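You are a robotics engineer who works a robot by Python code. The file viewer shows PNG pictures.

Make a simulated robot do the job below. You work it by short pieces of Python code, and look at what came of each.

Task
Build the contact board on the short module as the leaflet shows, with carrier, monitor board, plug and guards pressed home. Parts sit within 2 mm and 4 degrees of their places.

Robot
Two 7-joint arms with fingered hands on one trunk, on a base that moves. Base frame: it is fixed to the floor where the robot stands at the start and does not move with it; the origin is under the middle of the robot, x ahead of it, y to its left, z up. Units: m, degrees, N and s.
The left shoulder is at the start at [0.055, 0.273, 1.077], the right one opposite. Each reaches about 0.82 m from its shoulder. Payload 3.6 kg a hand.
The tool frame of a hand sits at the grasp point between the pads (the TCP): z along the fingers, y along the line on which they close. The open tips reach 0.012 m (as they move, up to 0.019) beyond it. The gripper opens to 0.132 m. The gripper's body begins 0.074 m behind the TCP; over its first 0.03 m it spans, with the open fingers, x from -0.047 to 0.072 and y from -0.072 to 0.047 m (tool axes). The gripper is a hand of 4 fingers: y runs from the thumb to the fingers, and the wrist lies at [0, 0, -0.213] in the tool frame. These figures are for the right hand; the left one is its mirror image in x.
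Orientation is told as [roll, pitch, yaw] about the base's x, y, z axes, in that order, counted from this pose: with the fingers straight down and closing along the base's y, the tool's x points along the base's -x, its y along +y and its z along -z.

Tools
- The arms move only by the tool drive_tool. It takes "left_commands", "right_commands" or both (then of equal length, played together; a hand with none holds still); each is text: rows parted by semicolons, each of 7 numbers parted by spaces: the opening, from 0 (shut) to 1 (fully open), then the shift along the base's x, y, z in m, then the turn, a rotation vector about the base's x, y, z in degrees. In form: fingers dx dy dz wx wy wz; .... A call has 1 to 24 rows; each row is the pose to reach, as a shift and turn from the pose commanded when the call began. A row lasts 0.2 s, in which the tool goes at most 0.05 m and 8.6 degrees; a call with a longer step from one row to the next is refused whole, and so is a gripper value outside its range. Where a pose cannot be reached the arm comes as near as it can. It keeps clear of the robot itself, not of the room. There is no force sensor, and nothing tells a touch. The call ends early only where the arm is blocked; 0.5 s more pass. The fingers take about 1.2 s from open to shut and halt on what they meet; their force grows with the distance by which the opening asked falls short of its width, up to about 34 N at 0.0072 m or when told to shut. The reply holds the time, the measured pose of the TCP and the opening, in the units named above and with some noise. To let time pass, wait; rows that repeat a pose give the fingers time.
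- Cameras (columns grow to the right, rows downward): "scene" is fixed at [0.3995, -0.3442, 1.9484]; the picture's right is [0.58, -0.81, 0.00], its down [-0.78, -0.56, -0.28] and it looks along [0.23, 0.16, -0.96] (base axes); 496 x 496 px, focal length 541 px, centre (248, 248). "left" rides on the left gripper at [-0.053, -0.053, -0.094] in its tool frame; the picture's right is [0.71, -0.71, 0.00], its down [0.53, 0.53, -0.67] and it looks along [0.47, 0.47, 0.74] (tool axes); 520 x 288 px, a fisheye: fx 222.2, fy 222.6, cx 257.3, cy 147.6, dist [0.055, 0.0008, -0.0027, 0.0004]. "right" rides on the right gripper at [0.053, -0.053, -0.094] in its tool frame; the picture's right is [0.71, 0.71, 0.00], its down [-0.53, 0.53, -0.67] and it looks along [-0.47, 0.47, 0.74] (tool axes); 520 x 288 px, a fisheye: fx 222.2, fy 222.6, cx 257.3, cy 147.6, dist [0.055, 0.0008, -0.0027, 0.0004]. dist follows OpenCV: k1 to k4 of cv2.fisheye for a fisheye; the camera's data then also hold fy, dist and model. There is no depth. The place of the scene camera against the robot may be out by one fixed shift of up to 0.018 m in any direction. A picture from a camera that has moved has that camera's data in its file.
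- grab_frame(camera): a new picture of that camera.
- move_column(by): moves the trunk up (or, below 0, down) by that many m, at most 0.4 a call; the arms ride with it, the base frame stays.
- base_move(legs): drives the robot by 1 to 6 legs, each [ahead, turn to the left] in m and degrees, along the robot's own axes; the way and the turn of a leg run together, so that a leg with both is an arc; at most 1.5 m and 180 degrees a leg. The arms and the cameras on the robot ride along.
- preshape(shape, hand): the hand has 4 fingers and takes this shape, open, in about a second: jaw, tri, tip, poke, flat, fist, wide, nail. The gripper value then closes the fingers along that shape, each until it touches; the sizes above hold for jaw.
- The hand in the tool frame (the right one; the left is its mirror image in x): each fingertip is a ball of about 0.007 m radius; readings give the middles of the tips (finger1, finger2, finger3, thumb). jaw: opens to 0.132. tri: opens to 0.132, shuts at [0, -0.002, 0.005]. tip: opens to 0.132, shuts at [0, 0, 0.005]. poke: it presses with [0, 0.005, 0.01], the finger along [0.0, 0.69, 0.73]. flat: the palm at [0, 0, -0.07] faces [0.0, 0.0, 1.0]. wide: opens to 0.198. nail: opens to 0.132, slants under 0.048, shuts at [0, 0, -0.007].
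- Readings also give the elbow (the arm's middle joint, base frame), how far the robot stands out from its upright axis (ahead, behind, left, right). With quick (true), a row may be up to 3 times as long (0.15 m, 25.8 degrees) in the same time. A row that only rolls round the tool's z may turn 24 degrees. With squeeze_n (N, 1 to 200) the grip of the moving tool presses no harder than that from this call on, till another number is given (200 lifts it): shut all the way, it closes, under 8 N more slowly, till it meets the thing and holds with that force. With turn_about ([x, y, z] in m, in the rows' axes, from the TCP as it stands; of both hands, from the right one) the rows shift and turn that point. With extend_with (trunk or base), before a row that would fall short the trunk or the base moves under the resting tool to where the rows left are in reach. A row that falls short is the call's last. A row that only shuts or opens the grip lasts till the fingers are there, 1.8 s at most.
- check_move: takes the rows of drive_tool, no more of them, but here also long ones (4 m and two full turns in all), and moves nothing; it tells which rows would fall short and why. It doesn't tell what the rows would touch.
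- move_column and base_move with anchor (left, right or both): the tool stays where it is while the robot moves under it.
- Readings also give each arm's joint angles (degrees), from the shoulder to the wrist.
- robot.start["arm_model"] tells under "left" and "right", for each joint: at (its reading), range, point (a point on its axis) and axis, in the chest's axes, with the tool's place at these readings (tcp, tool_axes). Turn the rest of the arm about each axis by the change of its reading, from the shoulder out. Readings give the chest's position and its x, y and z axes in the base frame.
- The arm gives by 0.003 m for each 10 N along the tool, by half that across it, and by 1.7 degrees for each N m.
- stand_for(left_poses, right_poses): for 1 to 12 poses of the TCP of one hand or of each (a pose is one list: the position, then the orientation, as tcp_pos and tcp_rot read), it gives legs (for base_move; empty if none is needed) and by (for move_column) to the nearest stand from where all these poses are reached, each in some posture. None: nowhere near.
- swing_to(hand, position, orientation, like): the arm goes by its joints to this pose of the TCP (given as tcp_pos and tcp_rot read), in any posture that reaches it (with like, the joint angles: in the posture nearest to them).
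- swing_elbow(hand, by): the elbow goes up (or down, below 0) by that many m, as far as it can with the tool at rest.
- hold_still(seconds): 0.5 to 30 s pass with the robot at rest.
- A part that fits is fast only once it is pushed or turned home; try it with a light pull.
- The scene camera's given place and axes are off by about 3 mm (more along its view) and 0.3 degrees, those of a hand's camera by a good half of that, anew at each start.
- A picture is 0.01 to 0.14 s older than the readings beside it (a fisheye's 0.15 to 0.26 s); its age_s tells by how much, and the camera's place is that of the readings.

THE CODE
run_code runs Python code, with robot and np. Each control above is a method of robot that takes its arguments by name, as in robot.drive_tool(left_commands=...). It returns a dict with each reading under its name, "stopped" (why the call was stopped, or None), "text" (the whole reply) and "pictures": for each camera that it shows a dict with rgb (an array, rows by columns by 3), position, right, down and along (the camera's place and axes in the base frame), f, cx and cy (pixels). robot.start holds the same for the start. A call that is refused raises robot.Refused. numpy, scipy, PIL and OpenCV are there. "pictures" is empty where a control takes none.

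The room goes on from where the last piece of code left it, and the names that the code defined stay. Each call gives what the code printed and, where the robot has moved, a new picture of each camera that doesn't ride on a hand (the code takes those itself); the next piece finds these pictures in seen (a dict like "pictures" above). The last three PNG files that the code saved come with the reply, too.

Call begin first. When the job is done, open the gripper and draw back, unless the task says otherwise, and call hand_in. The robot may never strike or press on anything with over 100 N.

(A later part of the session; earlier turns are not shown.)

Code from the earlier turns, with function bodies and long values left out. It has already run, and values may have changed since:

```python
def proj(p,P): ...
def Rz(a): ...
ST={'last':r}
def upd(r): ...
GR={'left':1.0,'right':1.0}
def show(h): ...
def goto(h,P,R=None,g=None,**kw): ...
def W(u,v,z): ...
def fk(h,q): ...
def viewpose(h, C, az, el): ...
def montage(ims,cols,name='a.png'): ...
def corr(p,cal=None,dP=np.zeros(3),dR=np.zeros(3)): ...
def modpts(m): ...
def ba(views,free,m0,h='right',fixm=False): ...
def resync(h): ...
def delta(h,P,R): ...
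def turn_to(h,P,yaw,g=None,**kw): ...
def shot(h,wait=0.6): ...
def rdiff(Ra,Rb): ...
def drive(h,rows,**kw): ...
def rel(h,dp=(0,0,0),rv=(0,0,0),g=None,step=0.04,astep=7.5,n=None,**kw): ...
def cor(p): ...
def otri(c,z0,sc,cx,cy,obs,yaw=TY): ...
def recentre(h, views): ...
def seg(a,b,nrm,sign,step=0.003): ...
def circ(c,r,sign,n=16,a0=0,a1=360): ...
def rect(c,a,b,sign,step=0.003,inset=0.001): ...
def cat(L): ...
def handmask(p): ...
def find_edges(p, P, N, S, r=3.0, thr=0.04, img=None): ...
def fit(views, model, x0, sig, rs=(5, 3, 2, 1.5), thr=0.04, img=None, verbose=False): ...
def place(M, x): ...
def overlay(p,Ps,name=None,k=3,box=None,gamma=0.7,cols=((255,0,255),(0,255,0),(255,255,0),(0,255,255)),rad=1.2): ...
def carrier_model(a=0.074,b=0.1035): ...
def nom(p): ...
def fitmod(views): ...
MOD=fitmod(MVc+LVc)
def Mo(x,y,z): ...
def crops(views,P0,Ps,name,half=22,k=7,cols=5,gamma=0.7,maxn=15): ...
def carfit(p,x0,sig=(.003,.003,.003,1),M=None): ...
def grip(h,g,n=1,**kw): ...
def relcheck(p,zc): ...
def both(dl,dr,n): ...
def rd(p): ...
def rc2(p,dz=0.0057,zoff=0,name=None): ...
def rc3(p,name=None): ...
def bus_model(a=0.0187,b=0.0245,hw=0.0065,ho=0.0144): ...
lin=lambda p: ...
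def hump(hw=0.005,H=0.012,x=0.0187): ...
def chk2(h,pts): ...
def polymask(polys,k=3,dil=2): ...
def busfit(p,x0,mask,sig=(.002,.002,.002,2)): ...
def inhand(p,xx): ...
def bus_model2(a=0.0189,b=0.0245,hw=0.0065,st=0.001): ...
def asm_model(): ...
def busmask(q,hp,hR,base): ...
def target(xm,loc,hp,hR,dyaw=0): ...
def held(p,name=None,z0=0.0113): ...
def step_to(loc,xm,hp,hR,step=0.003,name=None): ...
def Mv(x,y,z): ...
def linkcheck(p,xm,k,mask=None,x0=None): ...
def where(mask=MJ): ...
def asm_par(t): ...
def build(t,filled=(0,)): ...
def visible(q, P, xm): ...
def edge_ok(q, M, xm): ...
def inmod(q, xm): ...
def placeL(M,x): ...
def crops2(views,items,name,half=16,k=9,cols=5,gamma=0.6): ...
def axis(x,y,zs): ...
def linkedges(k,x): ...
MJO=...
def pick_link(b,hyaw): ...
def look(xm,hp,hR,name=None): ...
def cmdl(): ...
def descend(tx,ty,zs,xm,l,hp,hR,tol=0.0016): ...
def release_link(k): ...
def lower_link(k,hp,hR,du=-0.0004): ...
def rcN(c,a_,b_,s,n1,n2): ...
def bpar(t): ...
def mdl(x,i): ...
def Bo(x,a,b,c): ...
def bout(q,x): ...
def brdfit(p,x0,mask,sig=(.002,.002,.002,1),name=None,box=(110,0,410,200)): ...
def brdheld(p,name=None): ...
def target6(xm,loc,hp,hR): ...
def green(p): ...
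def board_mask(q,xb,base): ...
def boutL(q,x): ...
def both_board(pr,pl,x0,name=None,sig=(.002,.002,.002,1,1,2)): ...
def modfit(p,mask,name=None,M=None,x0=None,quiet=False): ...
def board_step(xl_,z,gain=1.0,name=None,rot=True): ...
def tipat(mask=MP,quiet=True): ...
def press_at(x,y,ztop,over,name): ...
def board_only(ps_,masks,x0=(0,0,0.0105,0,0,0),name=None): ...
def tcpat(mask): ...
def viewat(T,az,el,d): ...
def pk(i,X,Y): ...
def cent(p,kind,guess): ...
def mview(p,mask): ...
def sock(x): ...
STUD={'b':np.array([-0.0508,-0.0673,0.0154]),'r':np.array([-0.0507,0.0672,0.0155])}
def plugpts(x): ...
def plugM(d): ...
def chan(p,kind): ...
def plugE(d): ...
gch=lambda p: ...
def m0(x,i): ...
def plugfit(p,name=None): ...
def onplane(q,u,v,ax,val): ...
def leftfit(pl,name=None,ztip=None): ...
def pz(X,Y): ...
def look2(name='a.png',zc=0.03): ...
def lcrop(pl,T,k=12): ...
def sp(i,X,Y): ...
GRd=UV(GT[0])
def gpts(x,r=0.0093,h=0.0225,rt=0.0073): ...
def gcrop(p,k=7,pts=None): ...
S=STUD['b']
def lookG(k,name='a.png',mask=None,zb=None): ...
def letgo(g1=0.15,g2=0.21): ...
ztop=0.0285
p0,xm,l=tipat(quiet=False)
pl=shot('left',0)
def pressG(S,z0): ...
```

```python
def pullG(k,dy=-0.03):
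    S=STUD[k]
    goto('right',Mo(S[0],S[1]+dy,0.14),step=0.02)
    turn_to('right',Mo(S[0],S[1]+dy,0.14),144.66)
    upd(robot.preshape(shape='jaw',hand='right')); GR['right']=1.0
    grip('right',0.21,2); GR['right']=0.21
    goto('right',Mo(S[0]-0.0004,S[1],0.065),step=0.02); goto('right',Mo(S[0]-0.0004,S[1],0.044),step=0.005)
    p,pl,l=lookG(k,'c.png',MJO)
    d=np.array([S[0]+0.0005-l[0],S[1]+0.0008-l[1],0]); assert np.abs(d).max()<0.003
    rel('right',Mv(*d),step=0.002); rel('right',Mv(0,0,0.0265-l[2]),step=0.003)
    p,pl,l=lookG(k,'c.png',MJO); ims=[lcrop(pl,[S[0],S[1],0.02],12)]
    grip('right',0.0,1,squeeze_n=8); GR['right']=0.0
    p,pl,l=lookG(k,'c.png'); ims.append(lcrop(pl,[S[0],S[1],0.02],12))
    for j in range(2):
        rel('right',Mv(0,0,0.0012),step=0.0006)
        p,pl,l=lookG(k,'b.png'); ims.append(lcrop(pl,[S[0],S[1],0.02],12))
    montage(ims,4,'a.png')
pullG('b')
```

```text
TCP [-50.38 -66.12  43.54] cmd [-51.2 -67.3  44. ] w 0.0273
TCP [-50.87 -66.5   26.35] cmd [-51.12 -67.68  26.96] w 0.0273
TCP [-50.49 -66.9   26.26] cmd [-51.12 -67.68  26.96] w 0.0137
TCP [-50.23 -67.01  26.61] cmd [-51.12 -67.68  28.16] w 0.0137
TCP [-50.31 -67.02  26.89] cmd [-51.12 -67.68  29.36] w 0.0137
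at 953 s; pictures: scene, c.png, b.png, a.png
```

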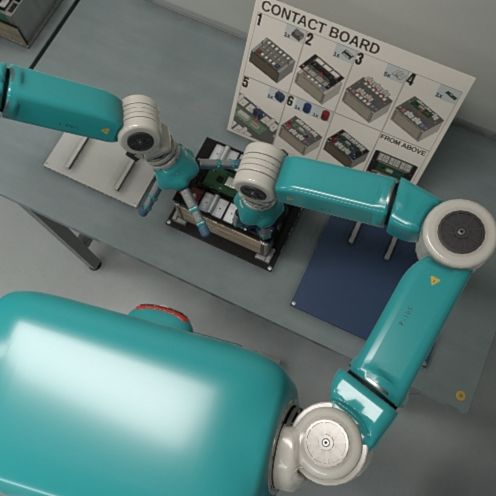

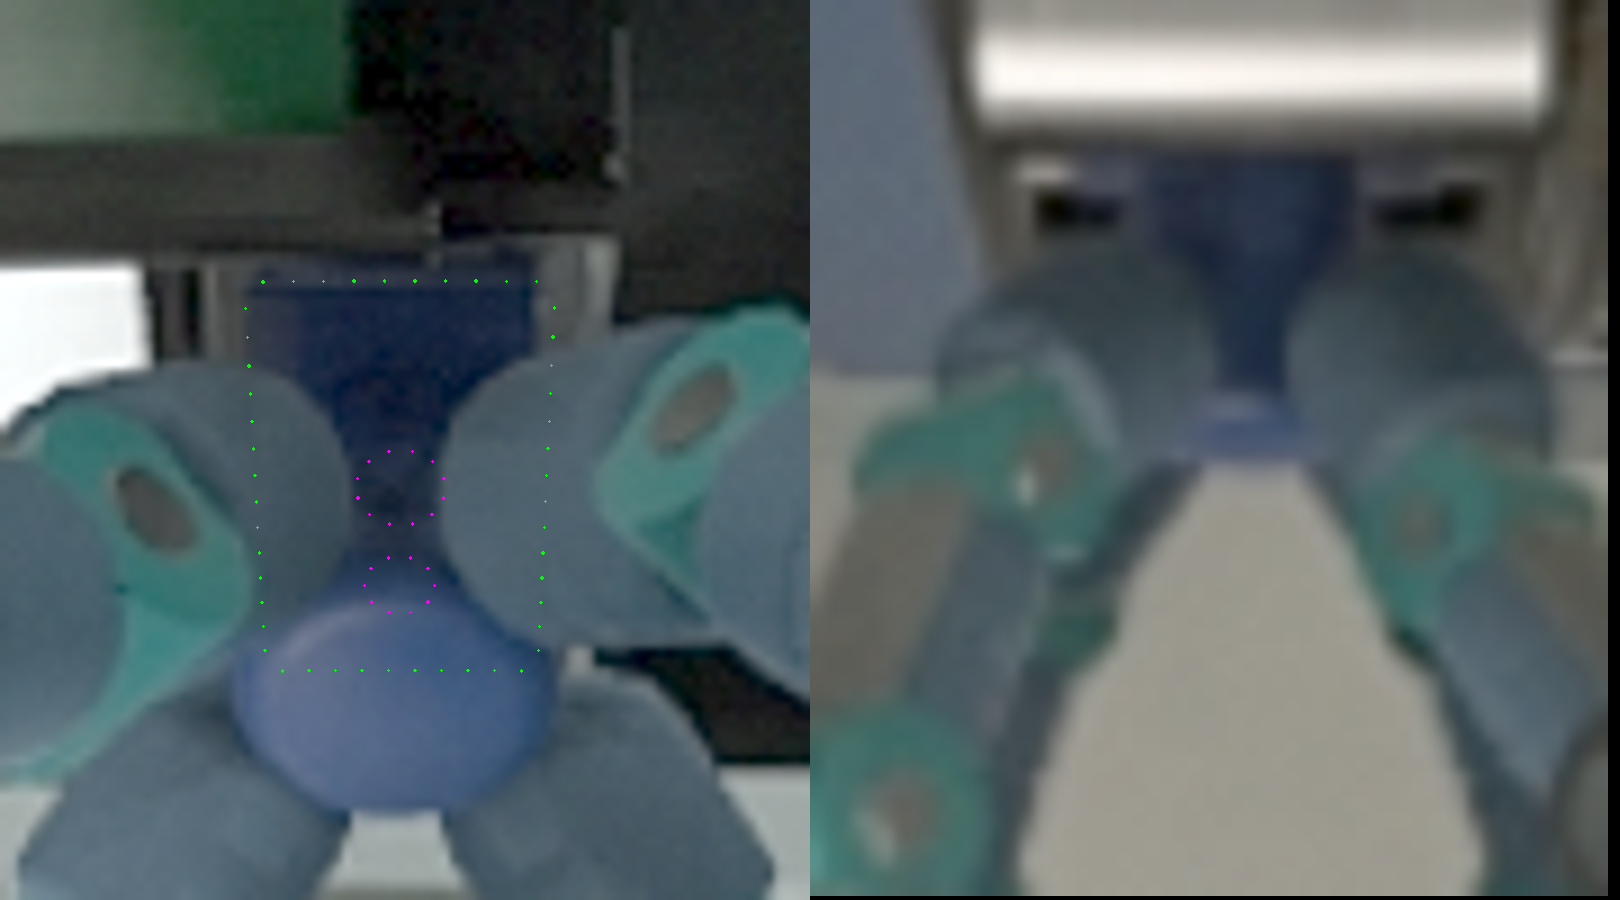

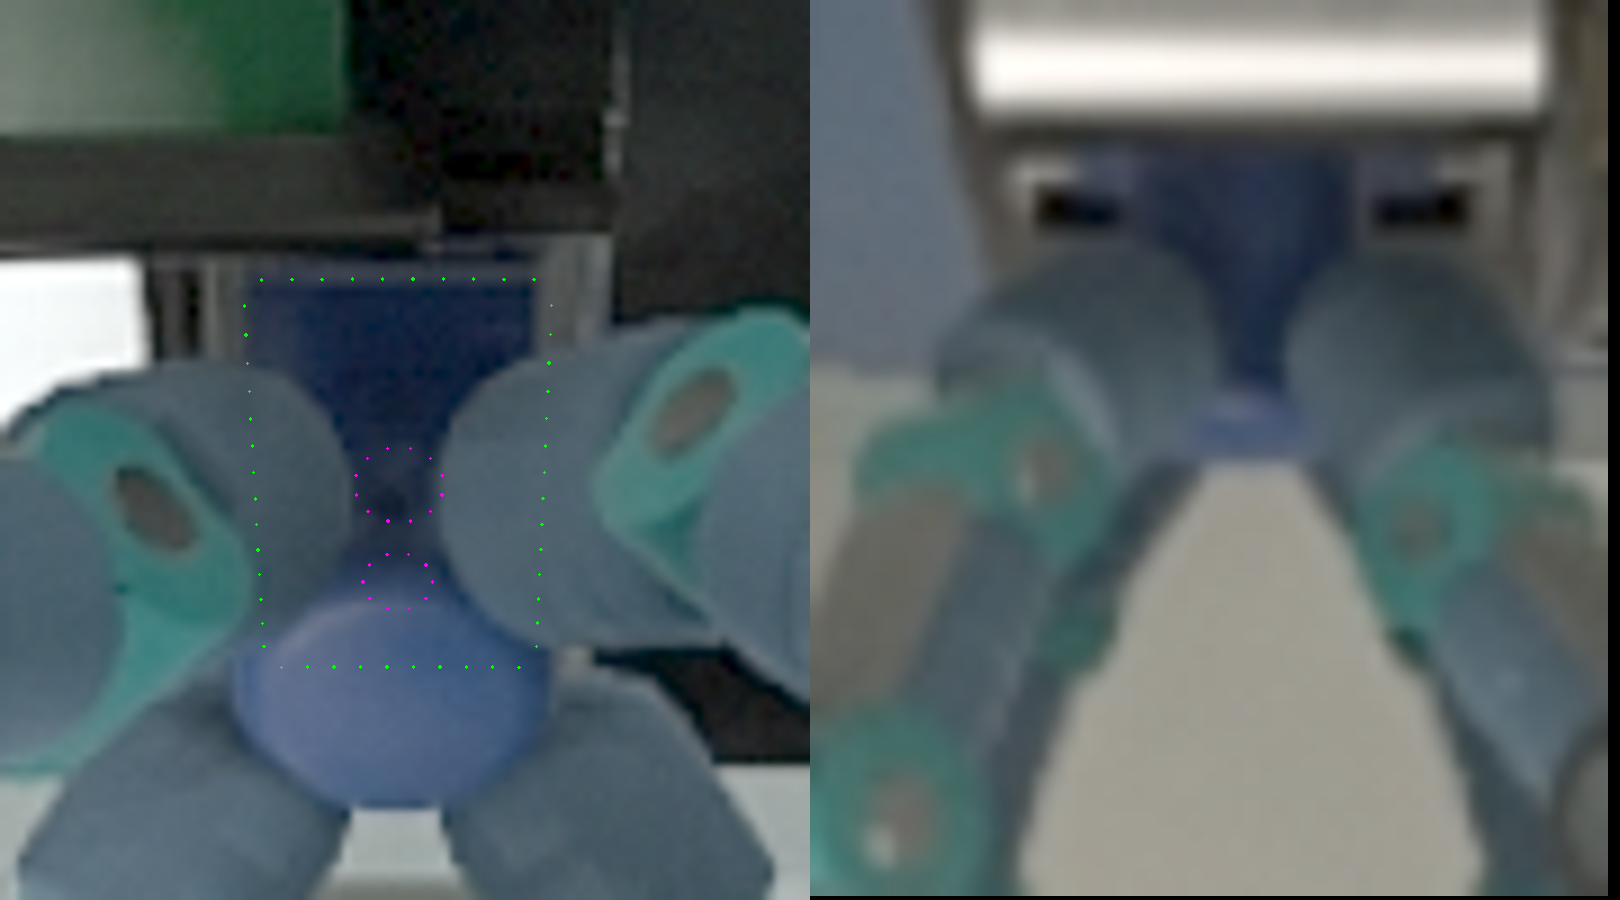

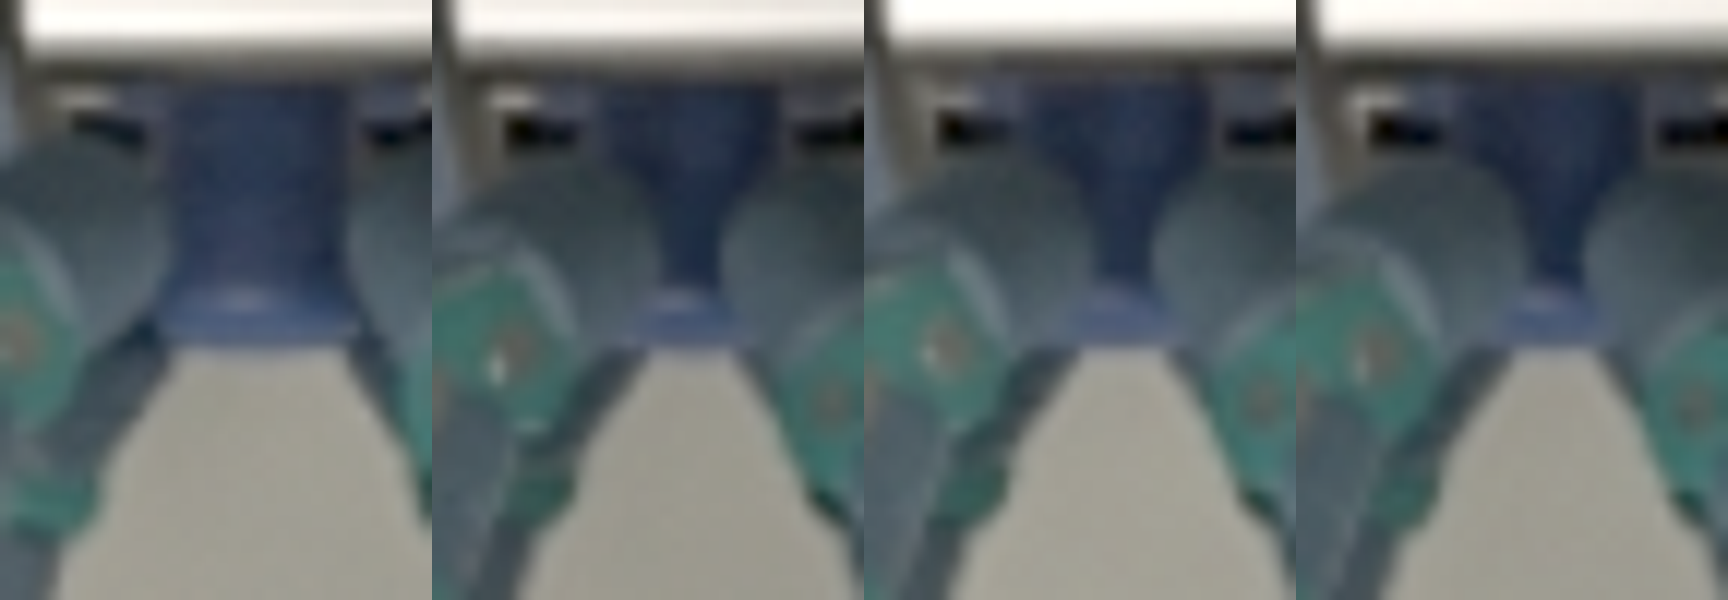

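```python
rel('right',Mv(0,0,-0.0024),step=0.0012)
letgo()
rel('right',Mv(0,0,0.018),step=0.003); rel('right',Mv(0,0,0.04),step=0.012)
pl1=shot('left'); b=lcrop(pl1,[S[0],S[1],0.02],14)
PL3,RL3=viewpose('left',Mo(-0.0507,0.295,0.080),279.66,26)
goto('left',PL3,RL3,step=0.025)
goto('right',W(GRd[0],GRd[1],1.05),[0,0,145.3],step=0.035)
goto('right',W(GRd[0],GRd[1],0.93),g=0.22,step=0.025)
goto('right',W(GRd[0],GRd[1],0.910),step=0.006)
p=shot('right'); q=nom(p); show('right'); pq0=p
GRd[2]=0.8949
c=np.ravel(proj(q,W(*GRd)))
a=overlay(q,[gpts([*GRd,0],h=0.0238)[0]],None,9,(c[0]-45,c[1]-50,c[0]+45,c[1]+35),gamma=0.55,cols=((0,255,0),))
montage([a,b],2)
```

```text
right t 968.7 pos [0.8556, -0.4732, 0.9096] rot [-0.1, -0.4, 145.2] w 0.0284 q [67.9, 83.4, -81.9, 100.9, -86.3, 69.3, -4.1]
at 969 s; pictures: scene, a.png
```

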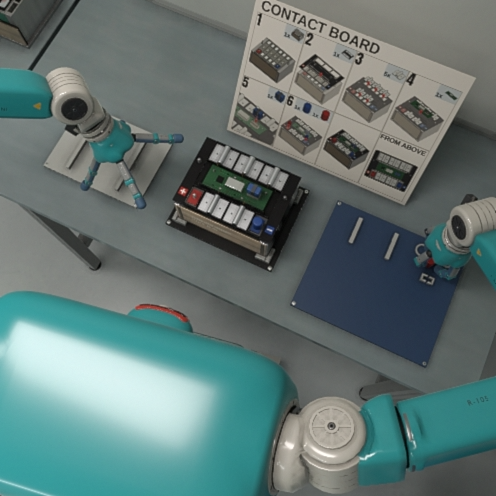

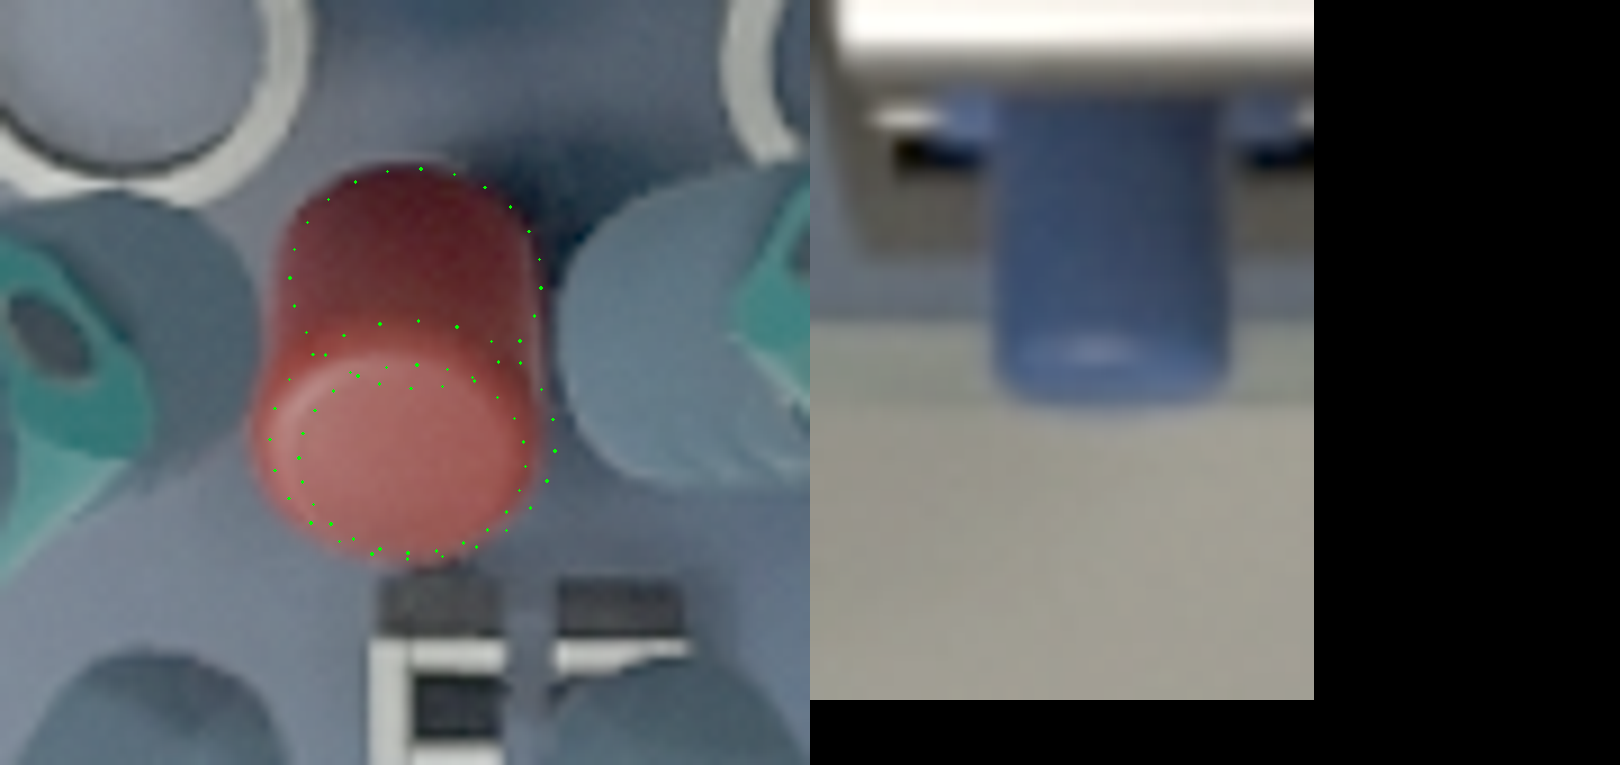

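```python
GRd=GRd+[0.0004,0.0007,0]
goto('right',W(GRd[0],GRd[1],0.8935),step=0.003)
pq1=shot('right'); a=gcrop(pq1)
grip('right',0.0,1,squeeze_n=8); GR['right']=0.0
pq2=shot('right',0.8); b=gcrop(pq2); show('right'); print(np.round(pq2['tips']*1000,1))
rel('right',[0,0,0.008],step=0.0015); rel('right',[0,0,0.03],step=0.005)
pq3=shot('right'); c_=gcrop(pq3); show('right')
montage([a,b,c_],3,'b.png')
assert 0.011<ST['last']['right_grip_width']<0.018
S=STUD['r']
goto('right',W(GRd[0],GRd[1],1.06),step=0.02)
goto('right',Mo(S[0],S[1],0.09),[0,0,144.66],step=0.025)
goto('right',Mo(S[0],S[1],0.0495),step=0.006)
pl=shot('left'); qlm=leftfit(pl)
p,pl,l=lookG('r')
```

```text
right t 972.7 pos [0.8557, -0.472, 0.8925] rot [-0.1, -0.4, 145.2] w 0.0151 q [66.4, 81.9, -82.4, 99.9, -87.6, 67.6, -3.8]
[[ 13.6  -0.4   4.9]
 [  0.5  13.2   5.6]
 [-12.6   0.2   5.3]
 [  0.1 -13.4   5. ]]
right t 976.3 pos [0.856, -0.471, 0.9308] rot [-0.1, -0.4, 145.2] w 0.0151 q [69.4, 84.5, -80.3, 101.7, -85.0, 72.1, -4.1]
module off [ 2.65  5.88 -0.57  0.18] 93 48 [0.15 1.44 0.45 0.1 ]
TCP [-49.06  66.96  48.55] cmd [-50.7  67.2  49.5] w 0.0155
at 986 s; pictures: scene, b.png, a.png
```

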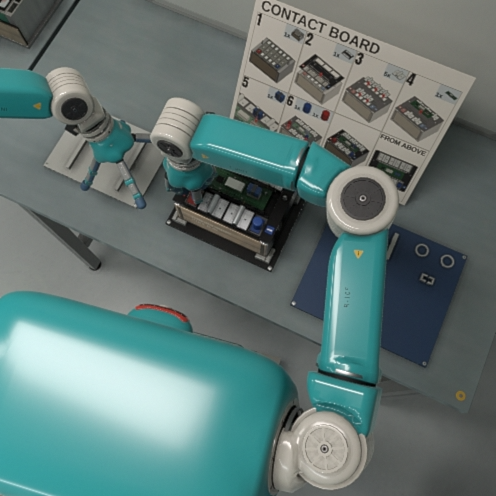

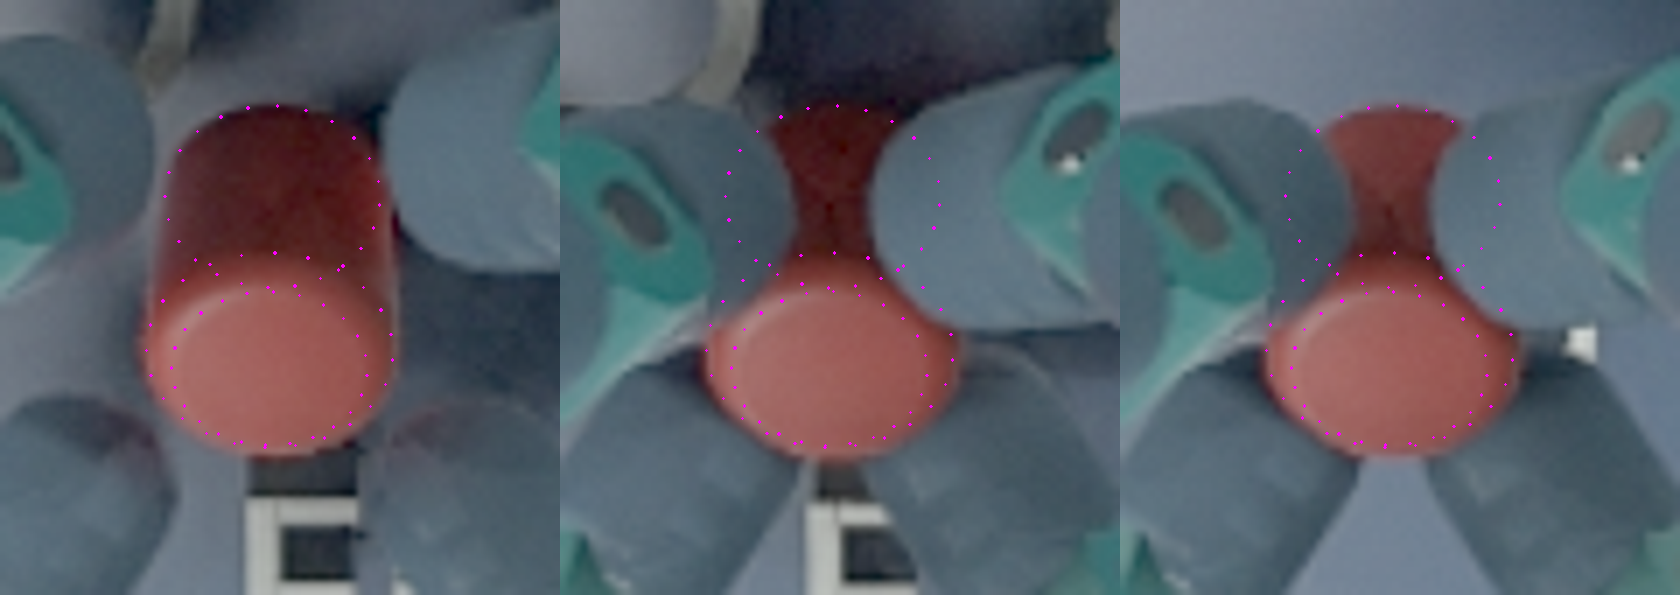

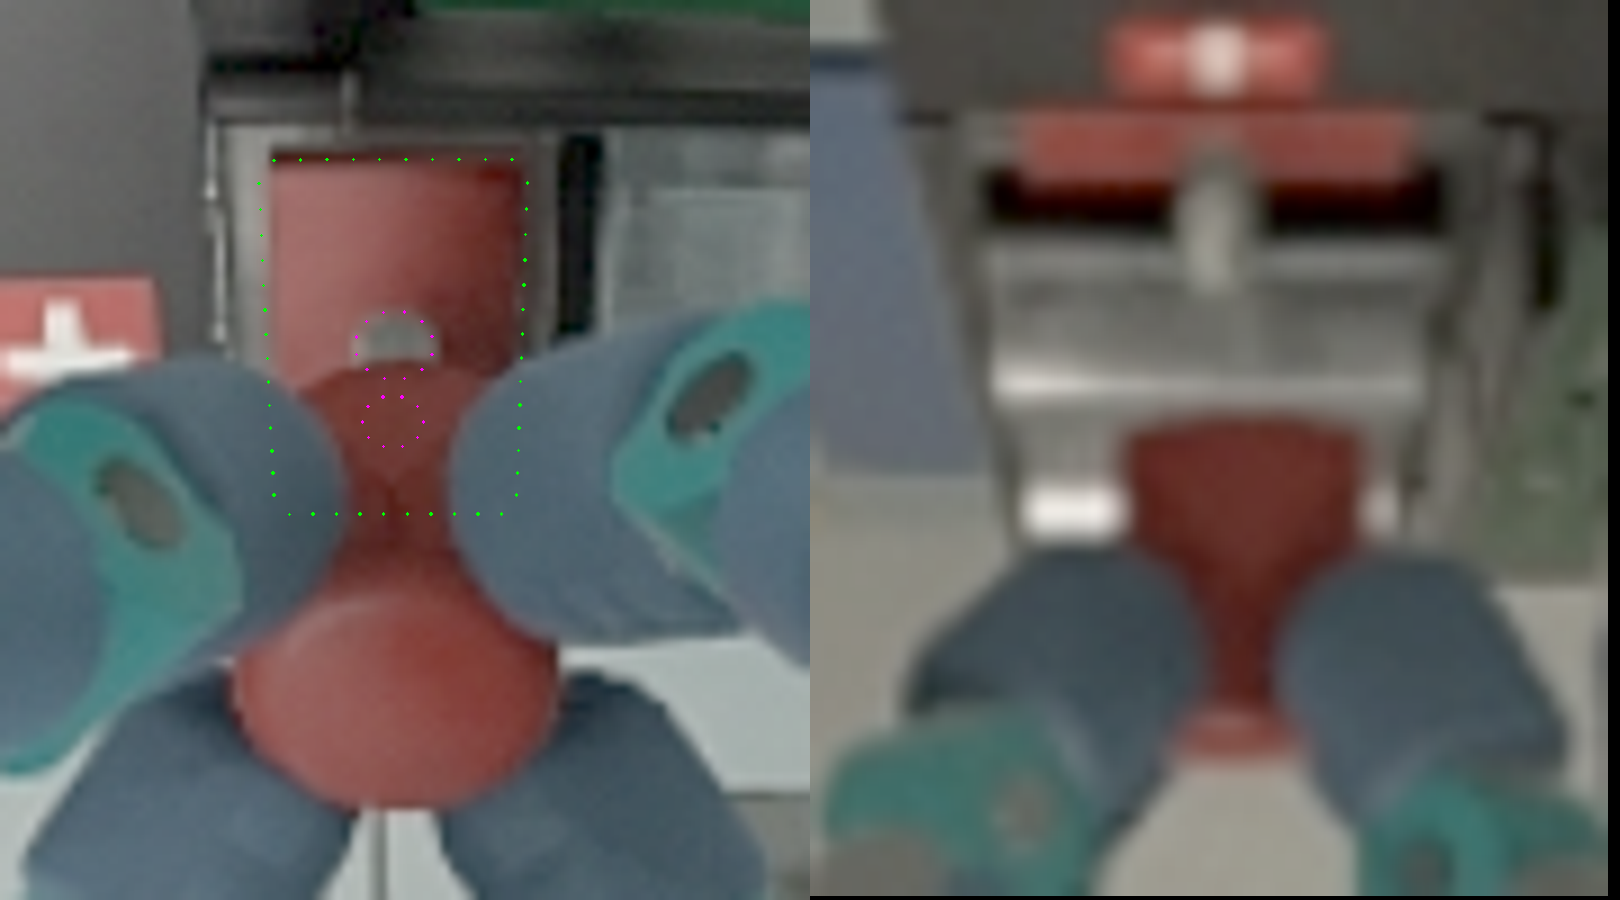

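```python
rel('right',Mv(-0.0021,0.00015,-0.002),step=0.002); rel('right',Mv(0,0,-0.006),step=0.002)
p,pl,l=lookG('r')
```

```text
TCP [-51.57  67.03  40.25] cmd [-52.8   67.35  41.5 ] w 0.0155
at 988 s; pictures: scene, a.png
```

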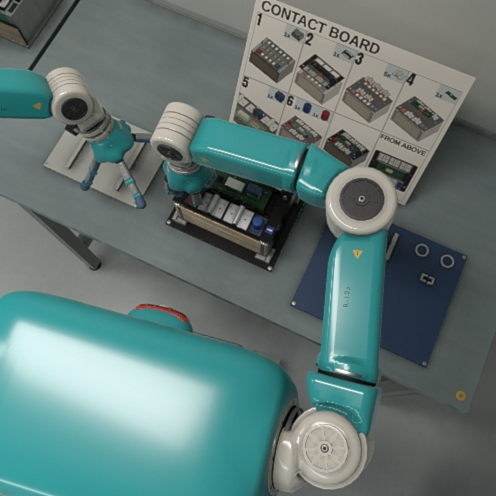

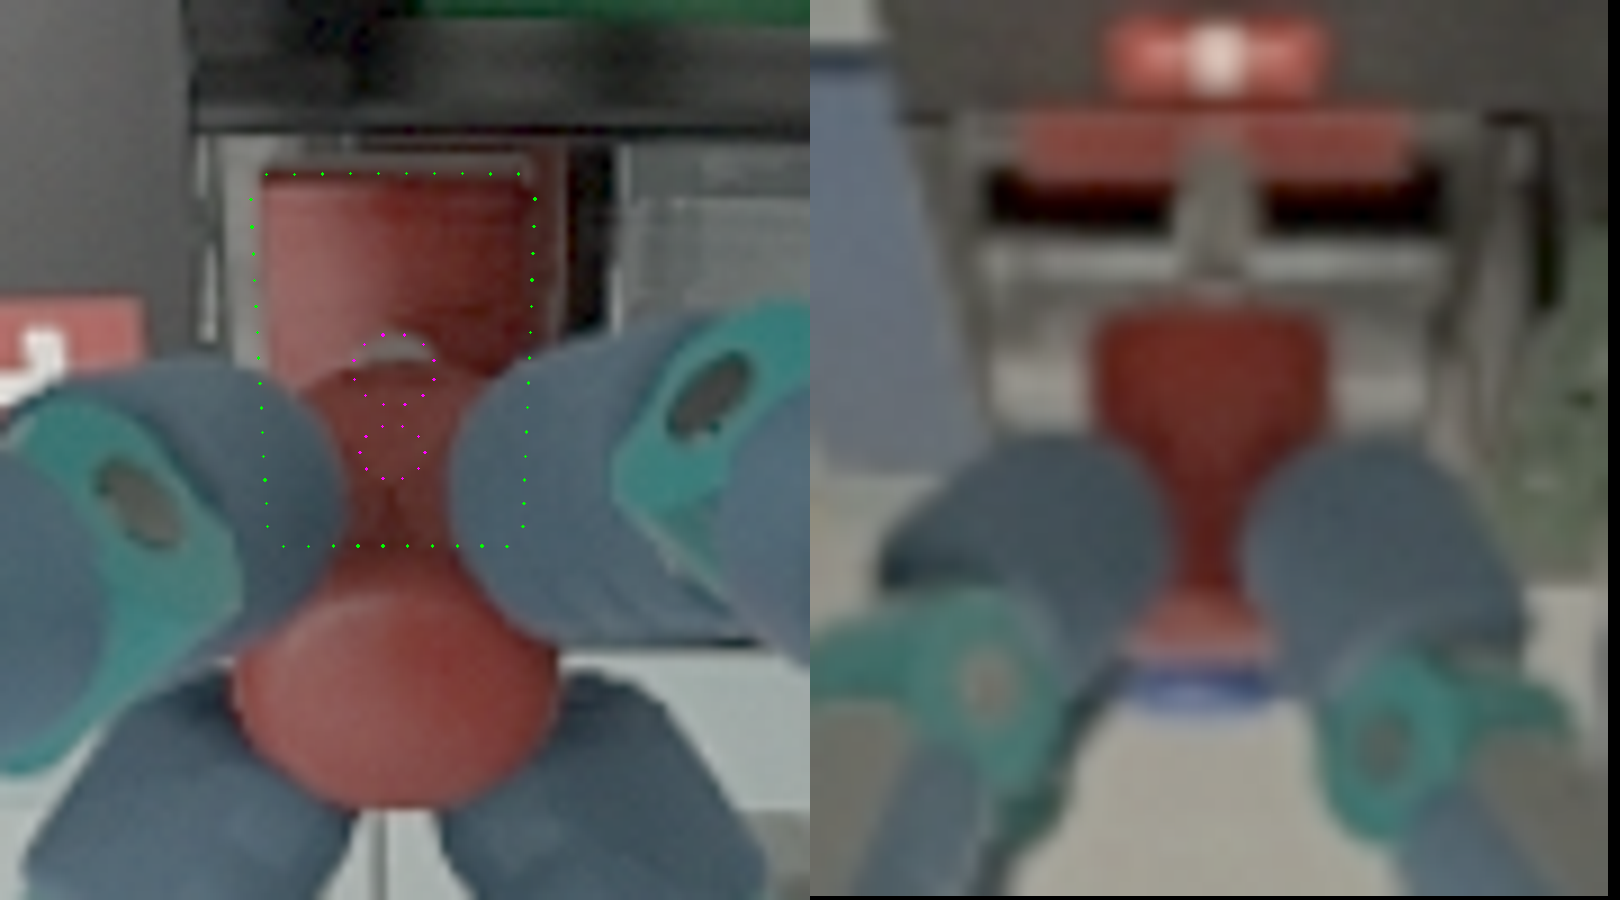

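```python
rel('right',Mv(0.0003,0.0002,-0.001),step=0.001); rel('right',Mv(0,0,-0.0055),step=0.001)
p,pl,l=lookG('r')
```

```text
TCP [-51.84  67.61  34.37] cmd [-52.5   67.55  35.  ] w 0.0155
at 991 s; pictures: scene, a.png
```

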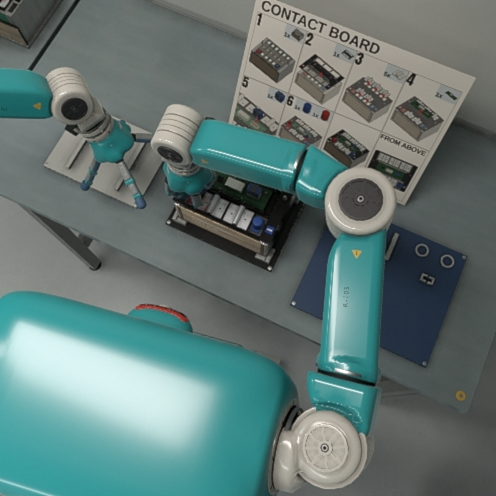

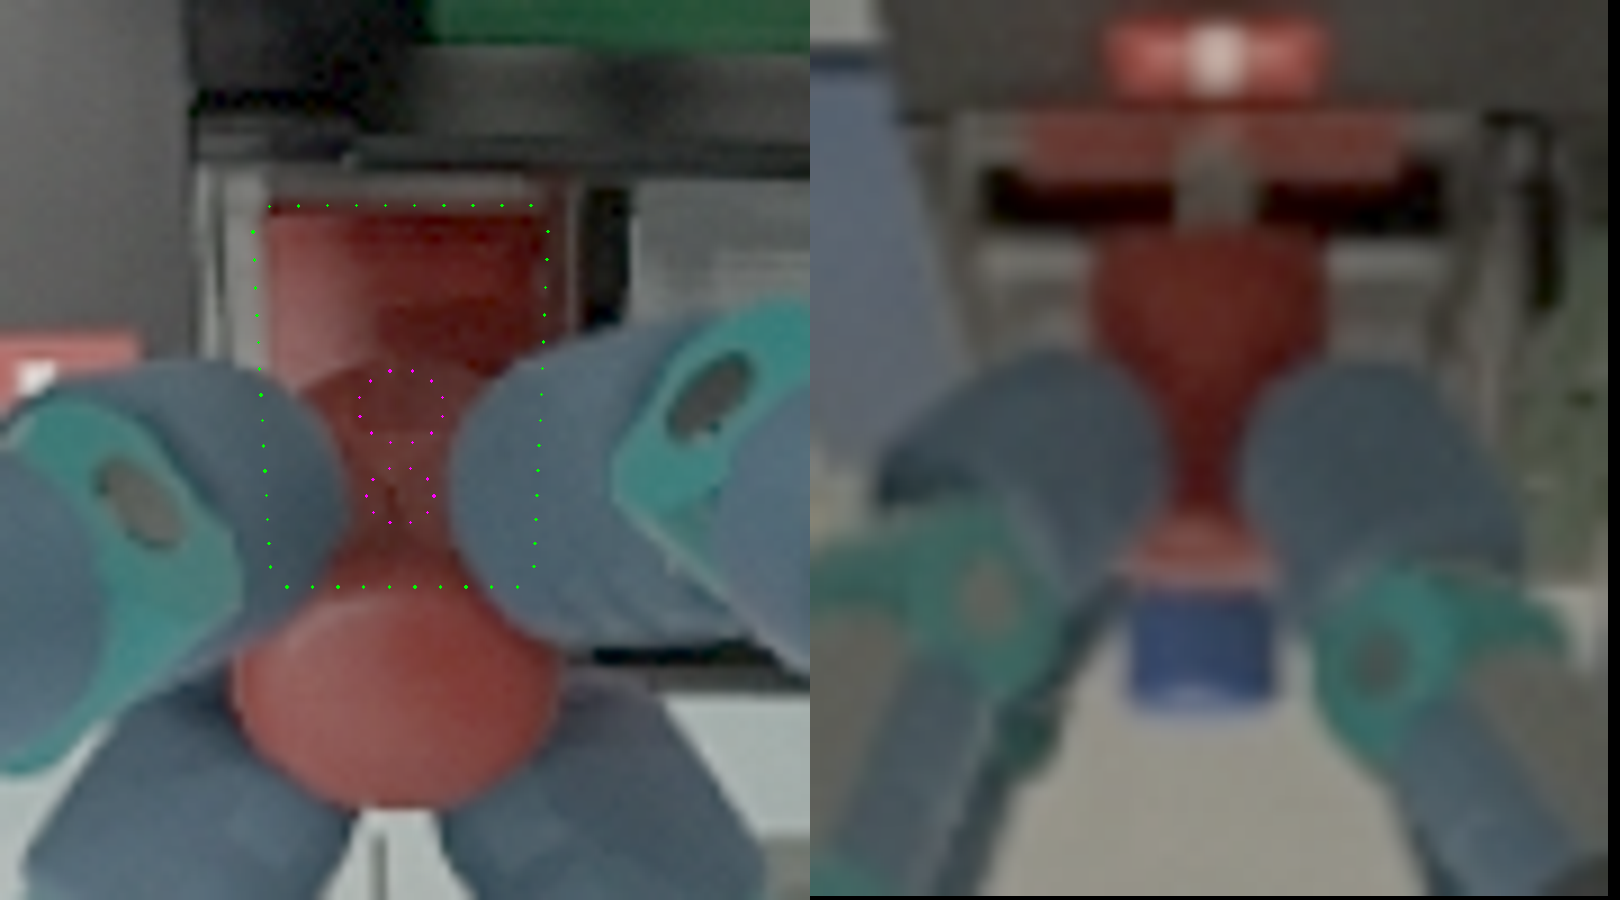

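```python
rel('right',Mv(0.0005,0,-0.001),step=0.001); rel('right',Mv(0,0,-0.004),step=0.001)
p,pl,l=lookG('r','b.png')
rel('right',Mv(0,0,-0.0045),step=0.001)
p,pl,l=lookG('r')
```

```text
TCP [-51.08  67.7   28.91] cmd [-52.    67.55  30.  ] w 0.0155
TCP [-51.15  67.82  24.86] cmd [-52.    67.55  25.5 ] w 0.0156
at 995 s; pictures: scene, b.png, a.png
```

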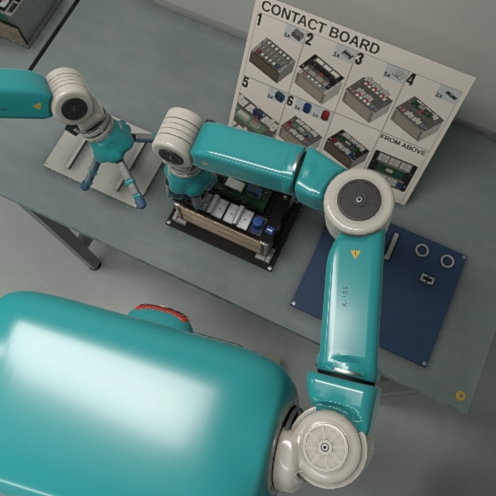

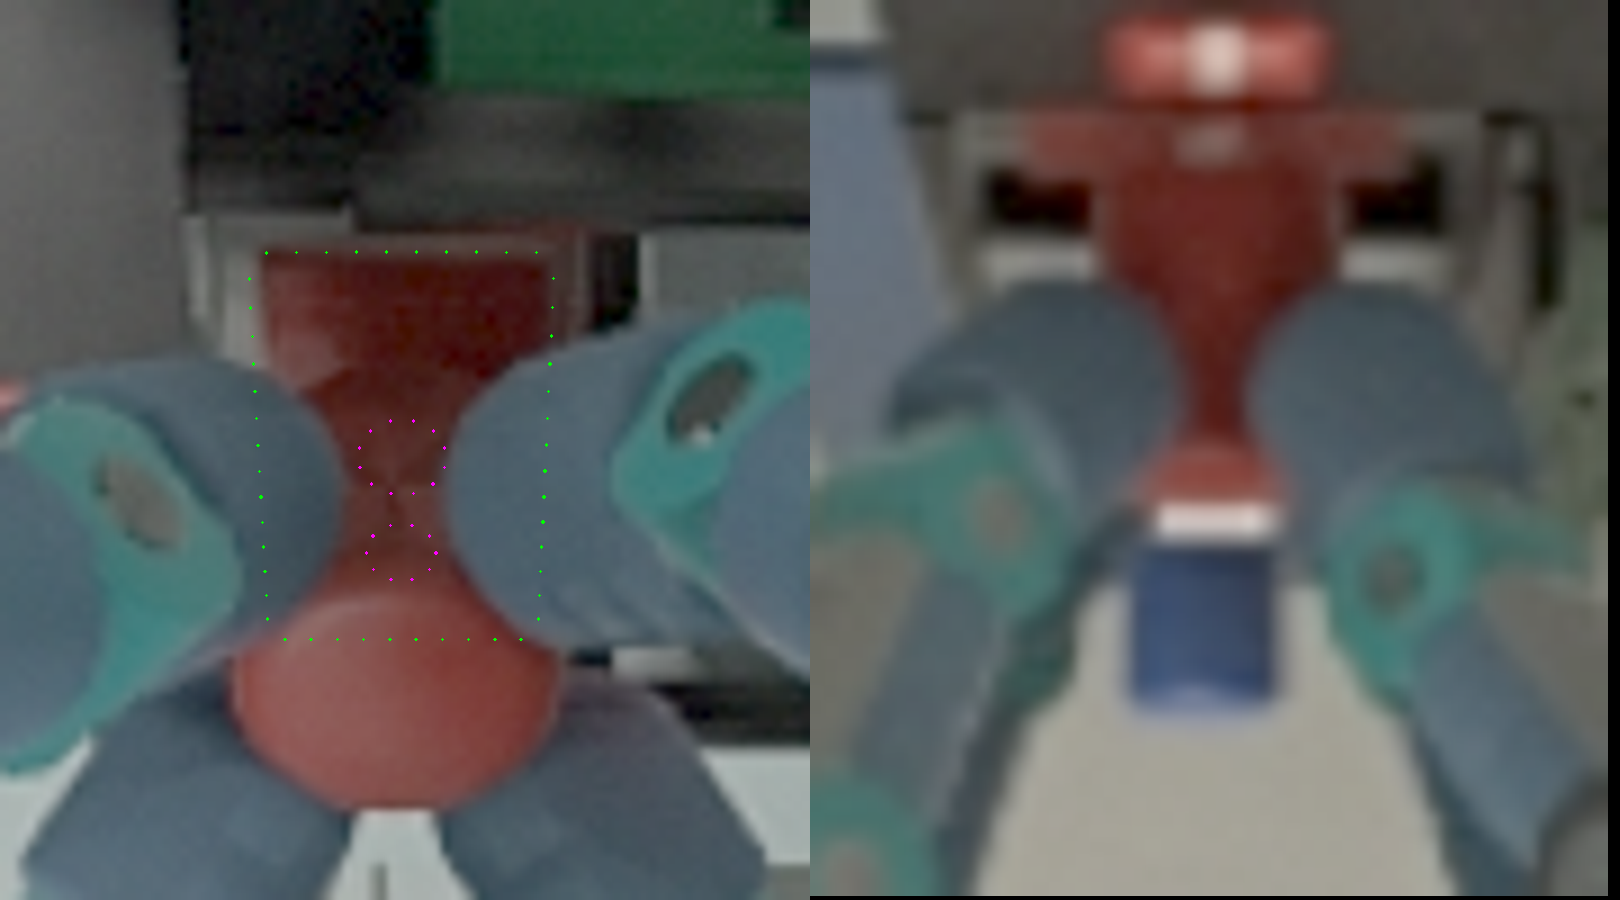

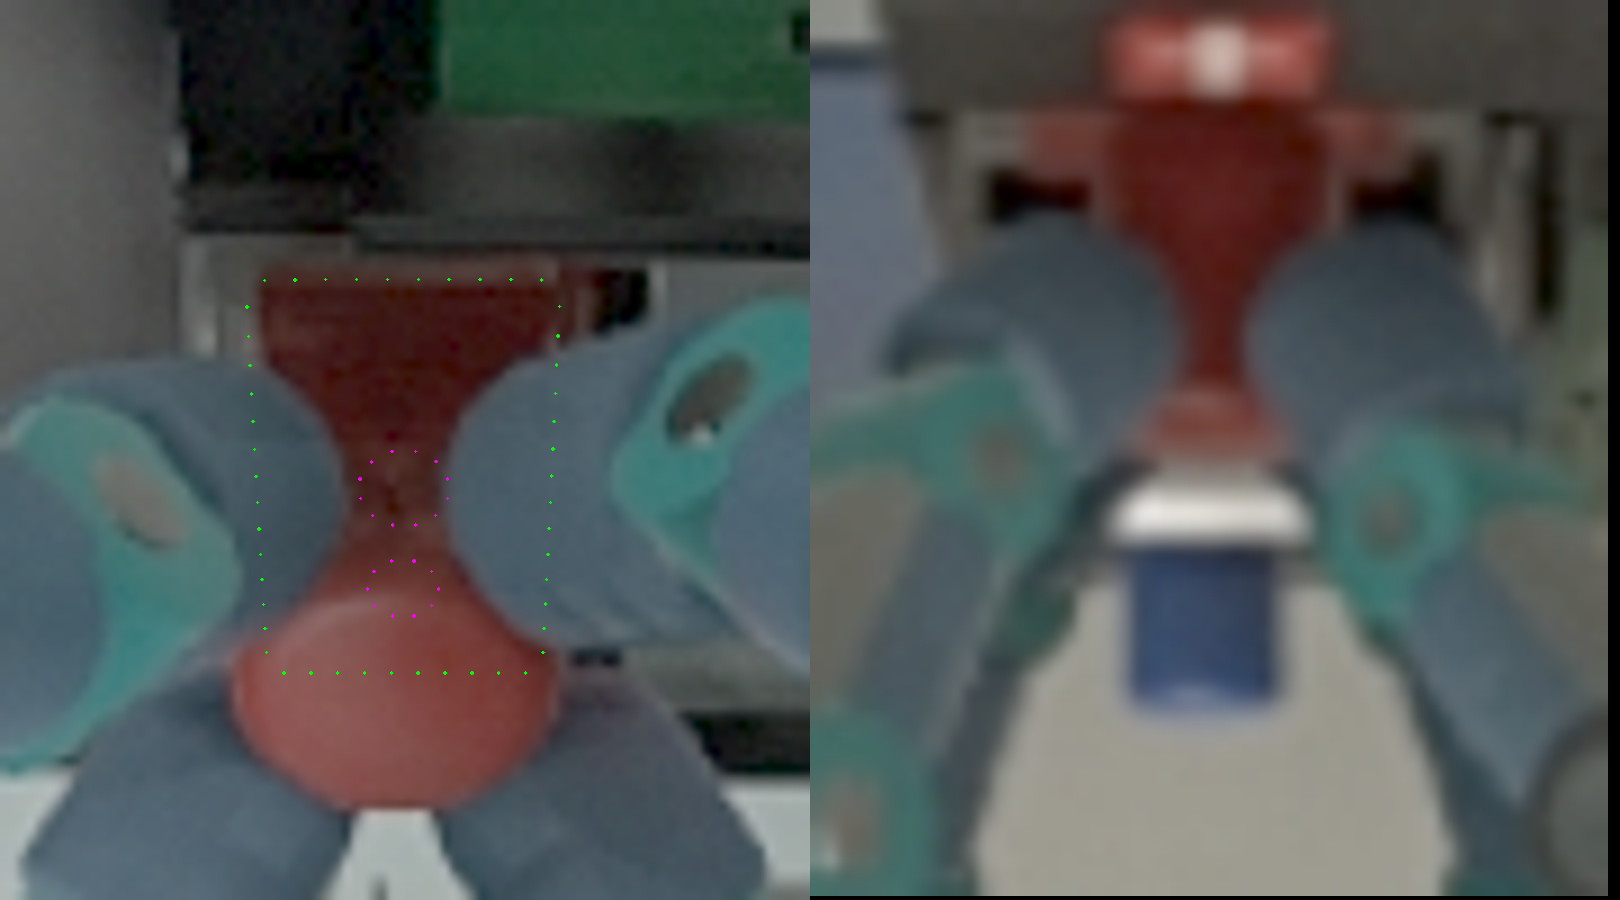

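```python
letgo(0.16,0.21)
p,pl,l=lookG('r','b.png',MJO)
rel('right',Mv(0,0,0.018),step=0.003); rel('right',Mv(0,0,0.03),step=0.01)
goto('right',Mo(S[0],S[1]-0.03,0.14),step=0.02)
upd(robot.preshape(shape='poke',hand='right')); GR['right']=1.0
turn_to('right',Mo(S[0],S[1]-0.03,0.14),279.66)
goto('right',Mo(S[0]+0.001,S[1],ztop+0.04),[0,0,279.66],step=0.02)
goto('right',Mo(S[0]+0.001,S[1],ztop+0.018),step=0.006)
p0,xm,l=tipat(quiet=False); pl=shot('left',0)
montage([overlay(p0,[],None,5,(190,50,340,170)),lcrop(pl,[S[0],S[1],0.02])],2)
```

```text
TCP [-51.45  67.7   24.51] cmd [-52.    67.55  25.5 ] w 0.0279
module off [-0.83 -0.52  0.72  0.01] 70 63 [0.11 0.09 0.2  0.05]
   tip ball at [-49.5  67.5  40.8] TCP cmd [-49.7  67.2  46.5] read [-48.6  67.8  45.1] tip in tool [-0.0002 -0.0006  0.005 ]
at 1011 s; pictures: scene, b.png, a.png
```

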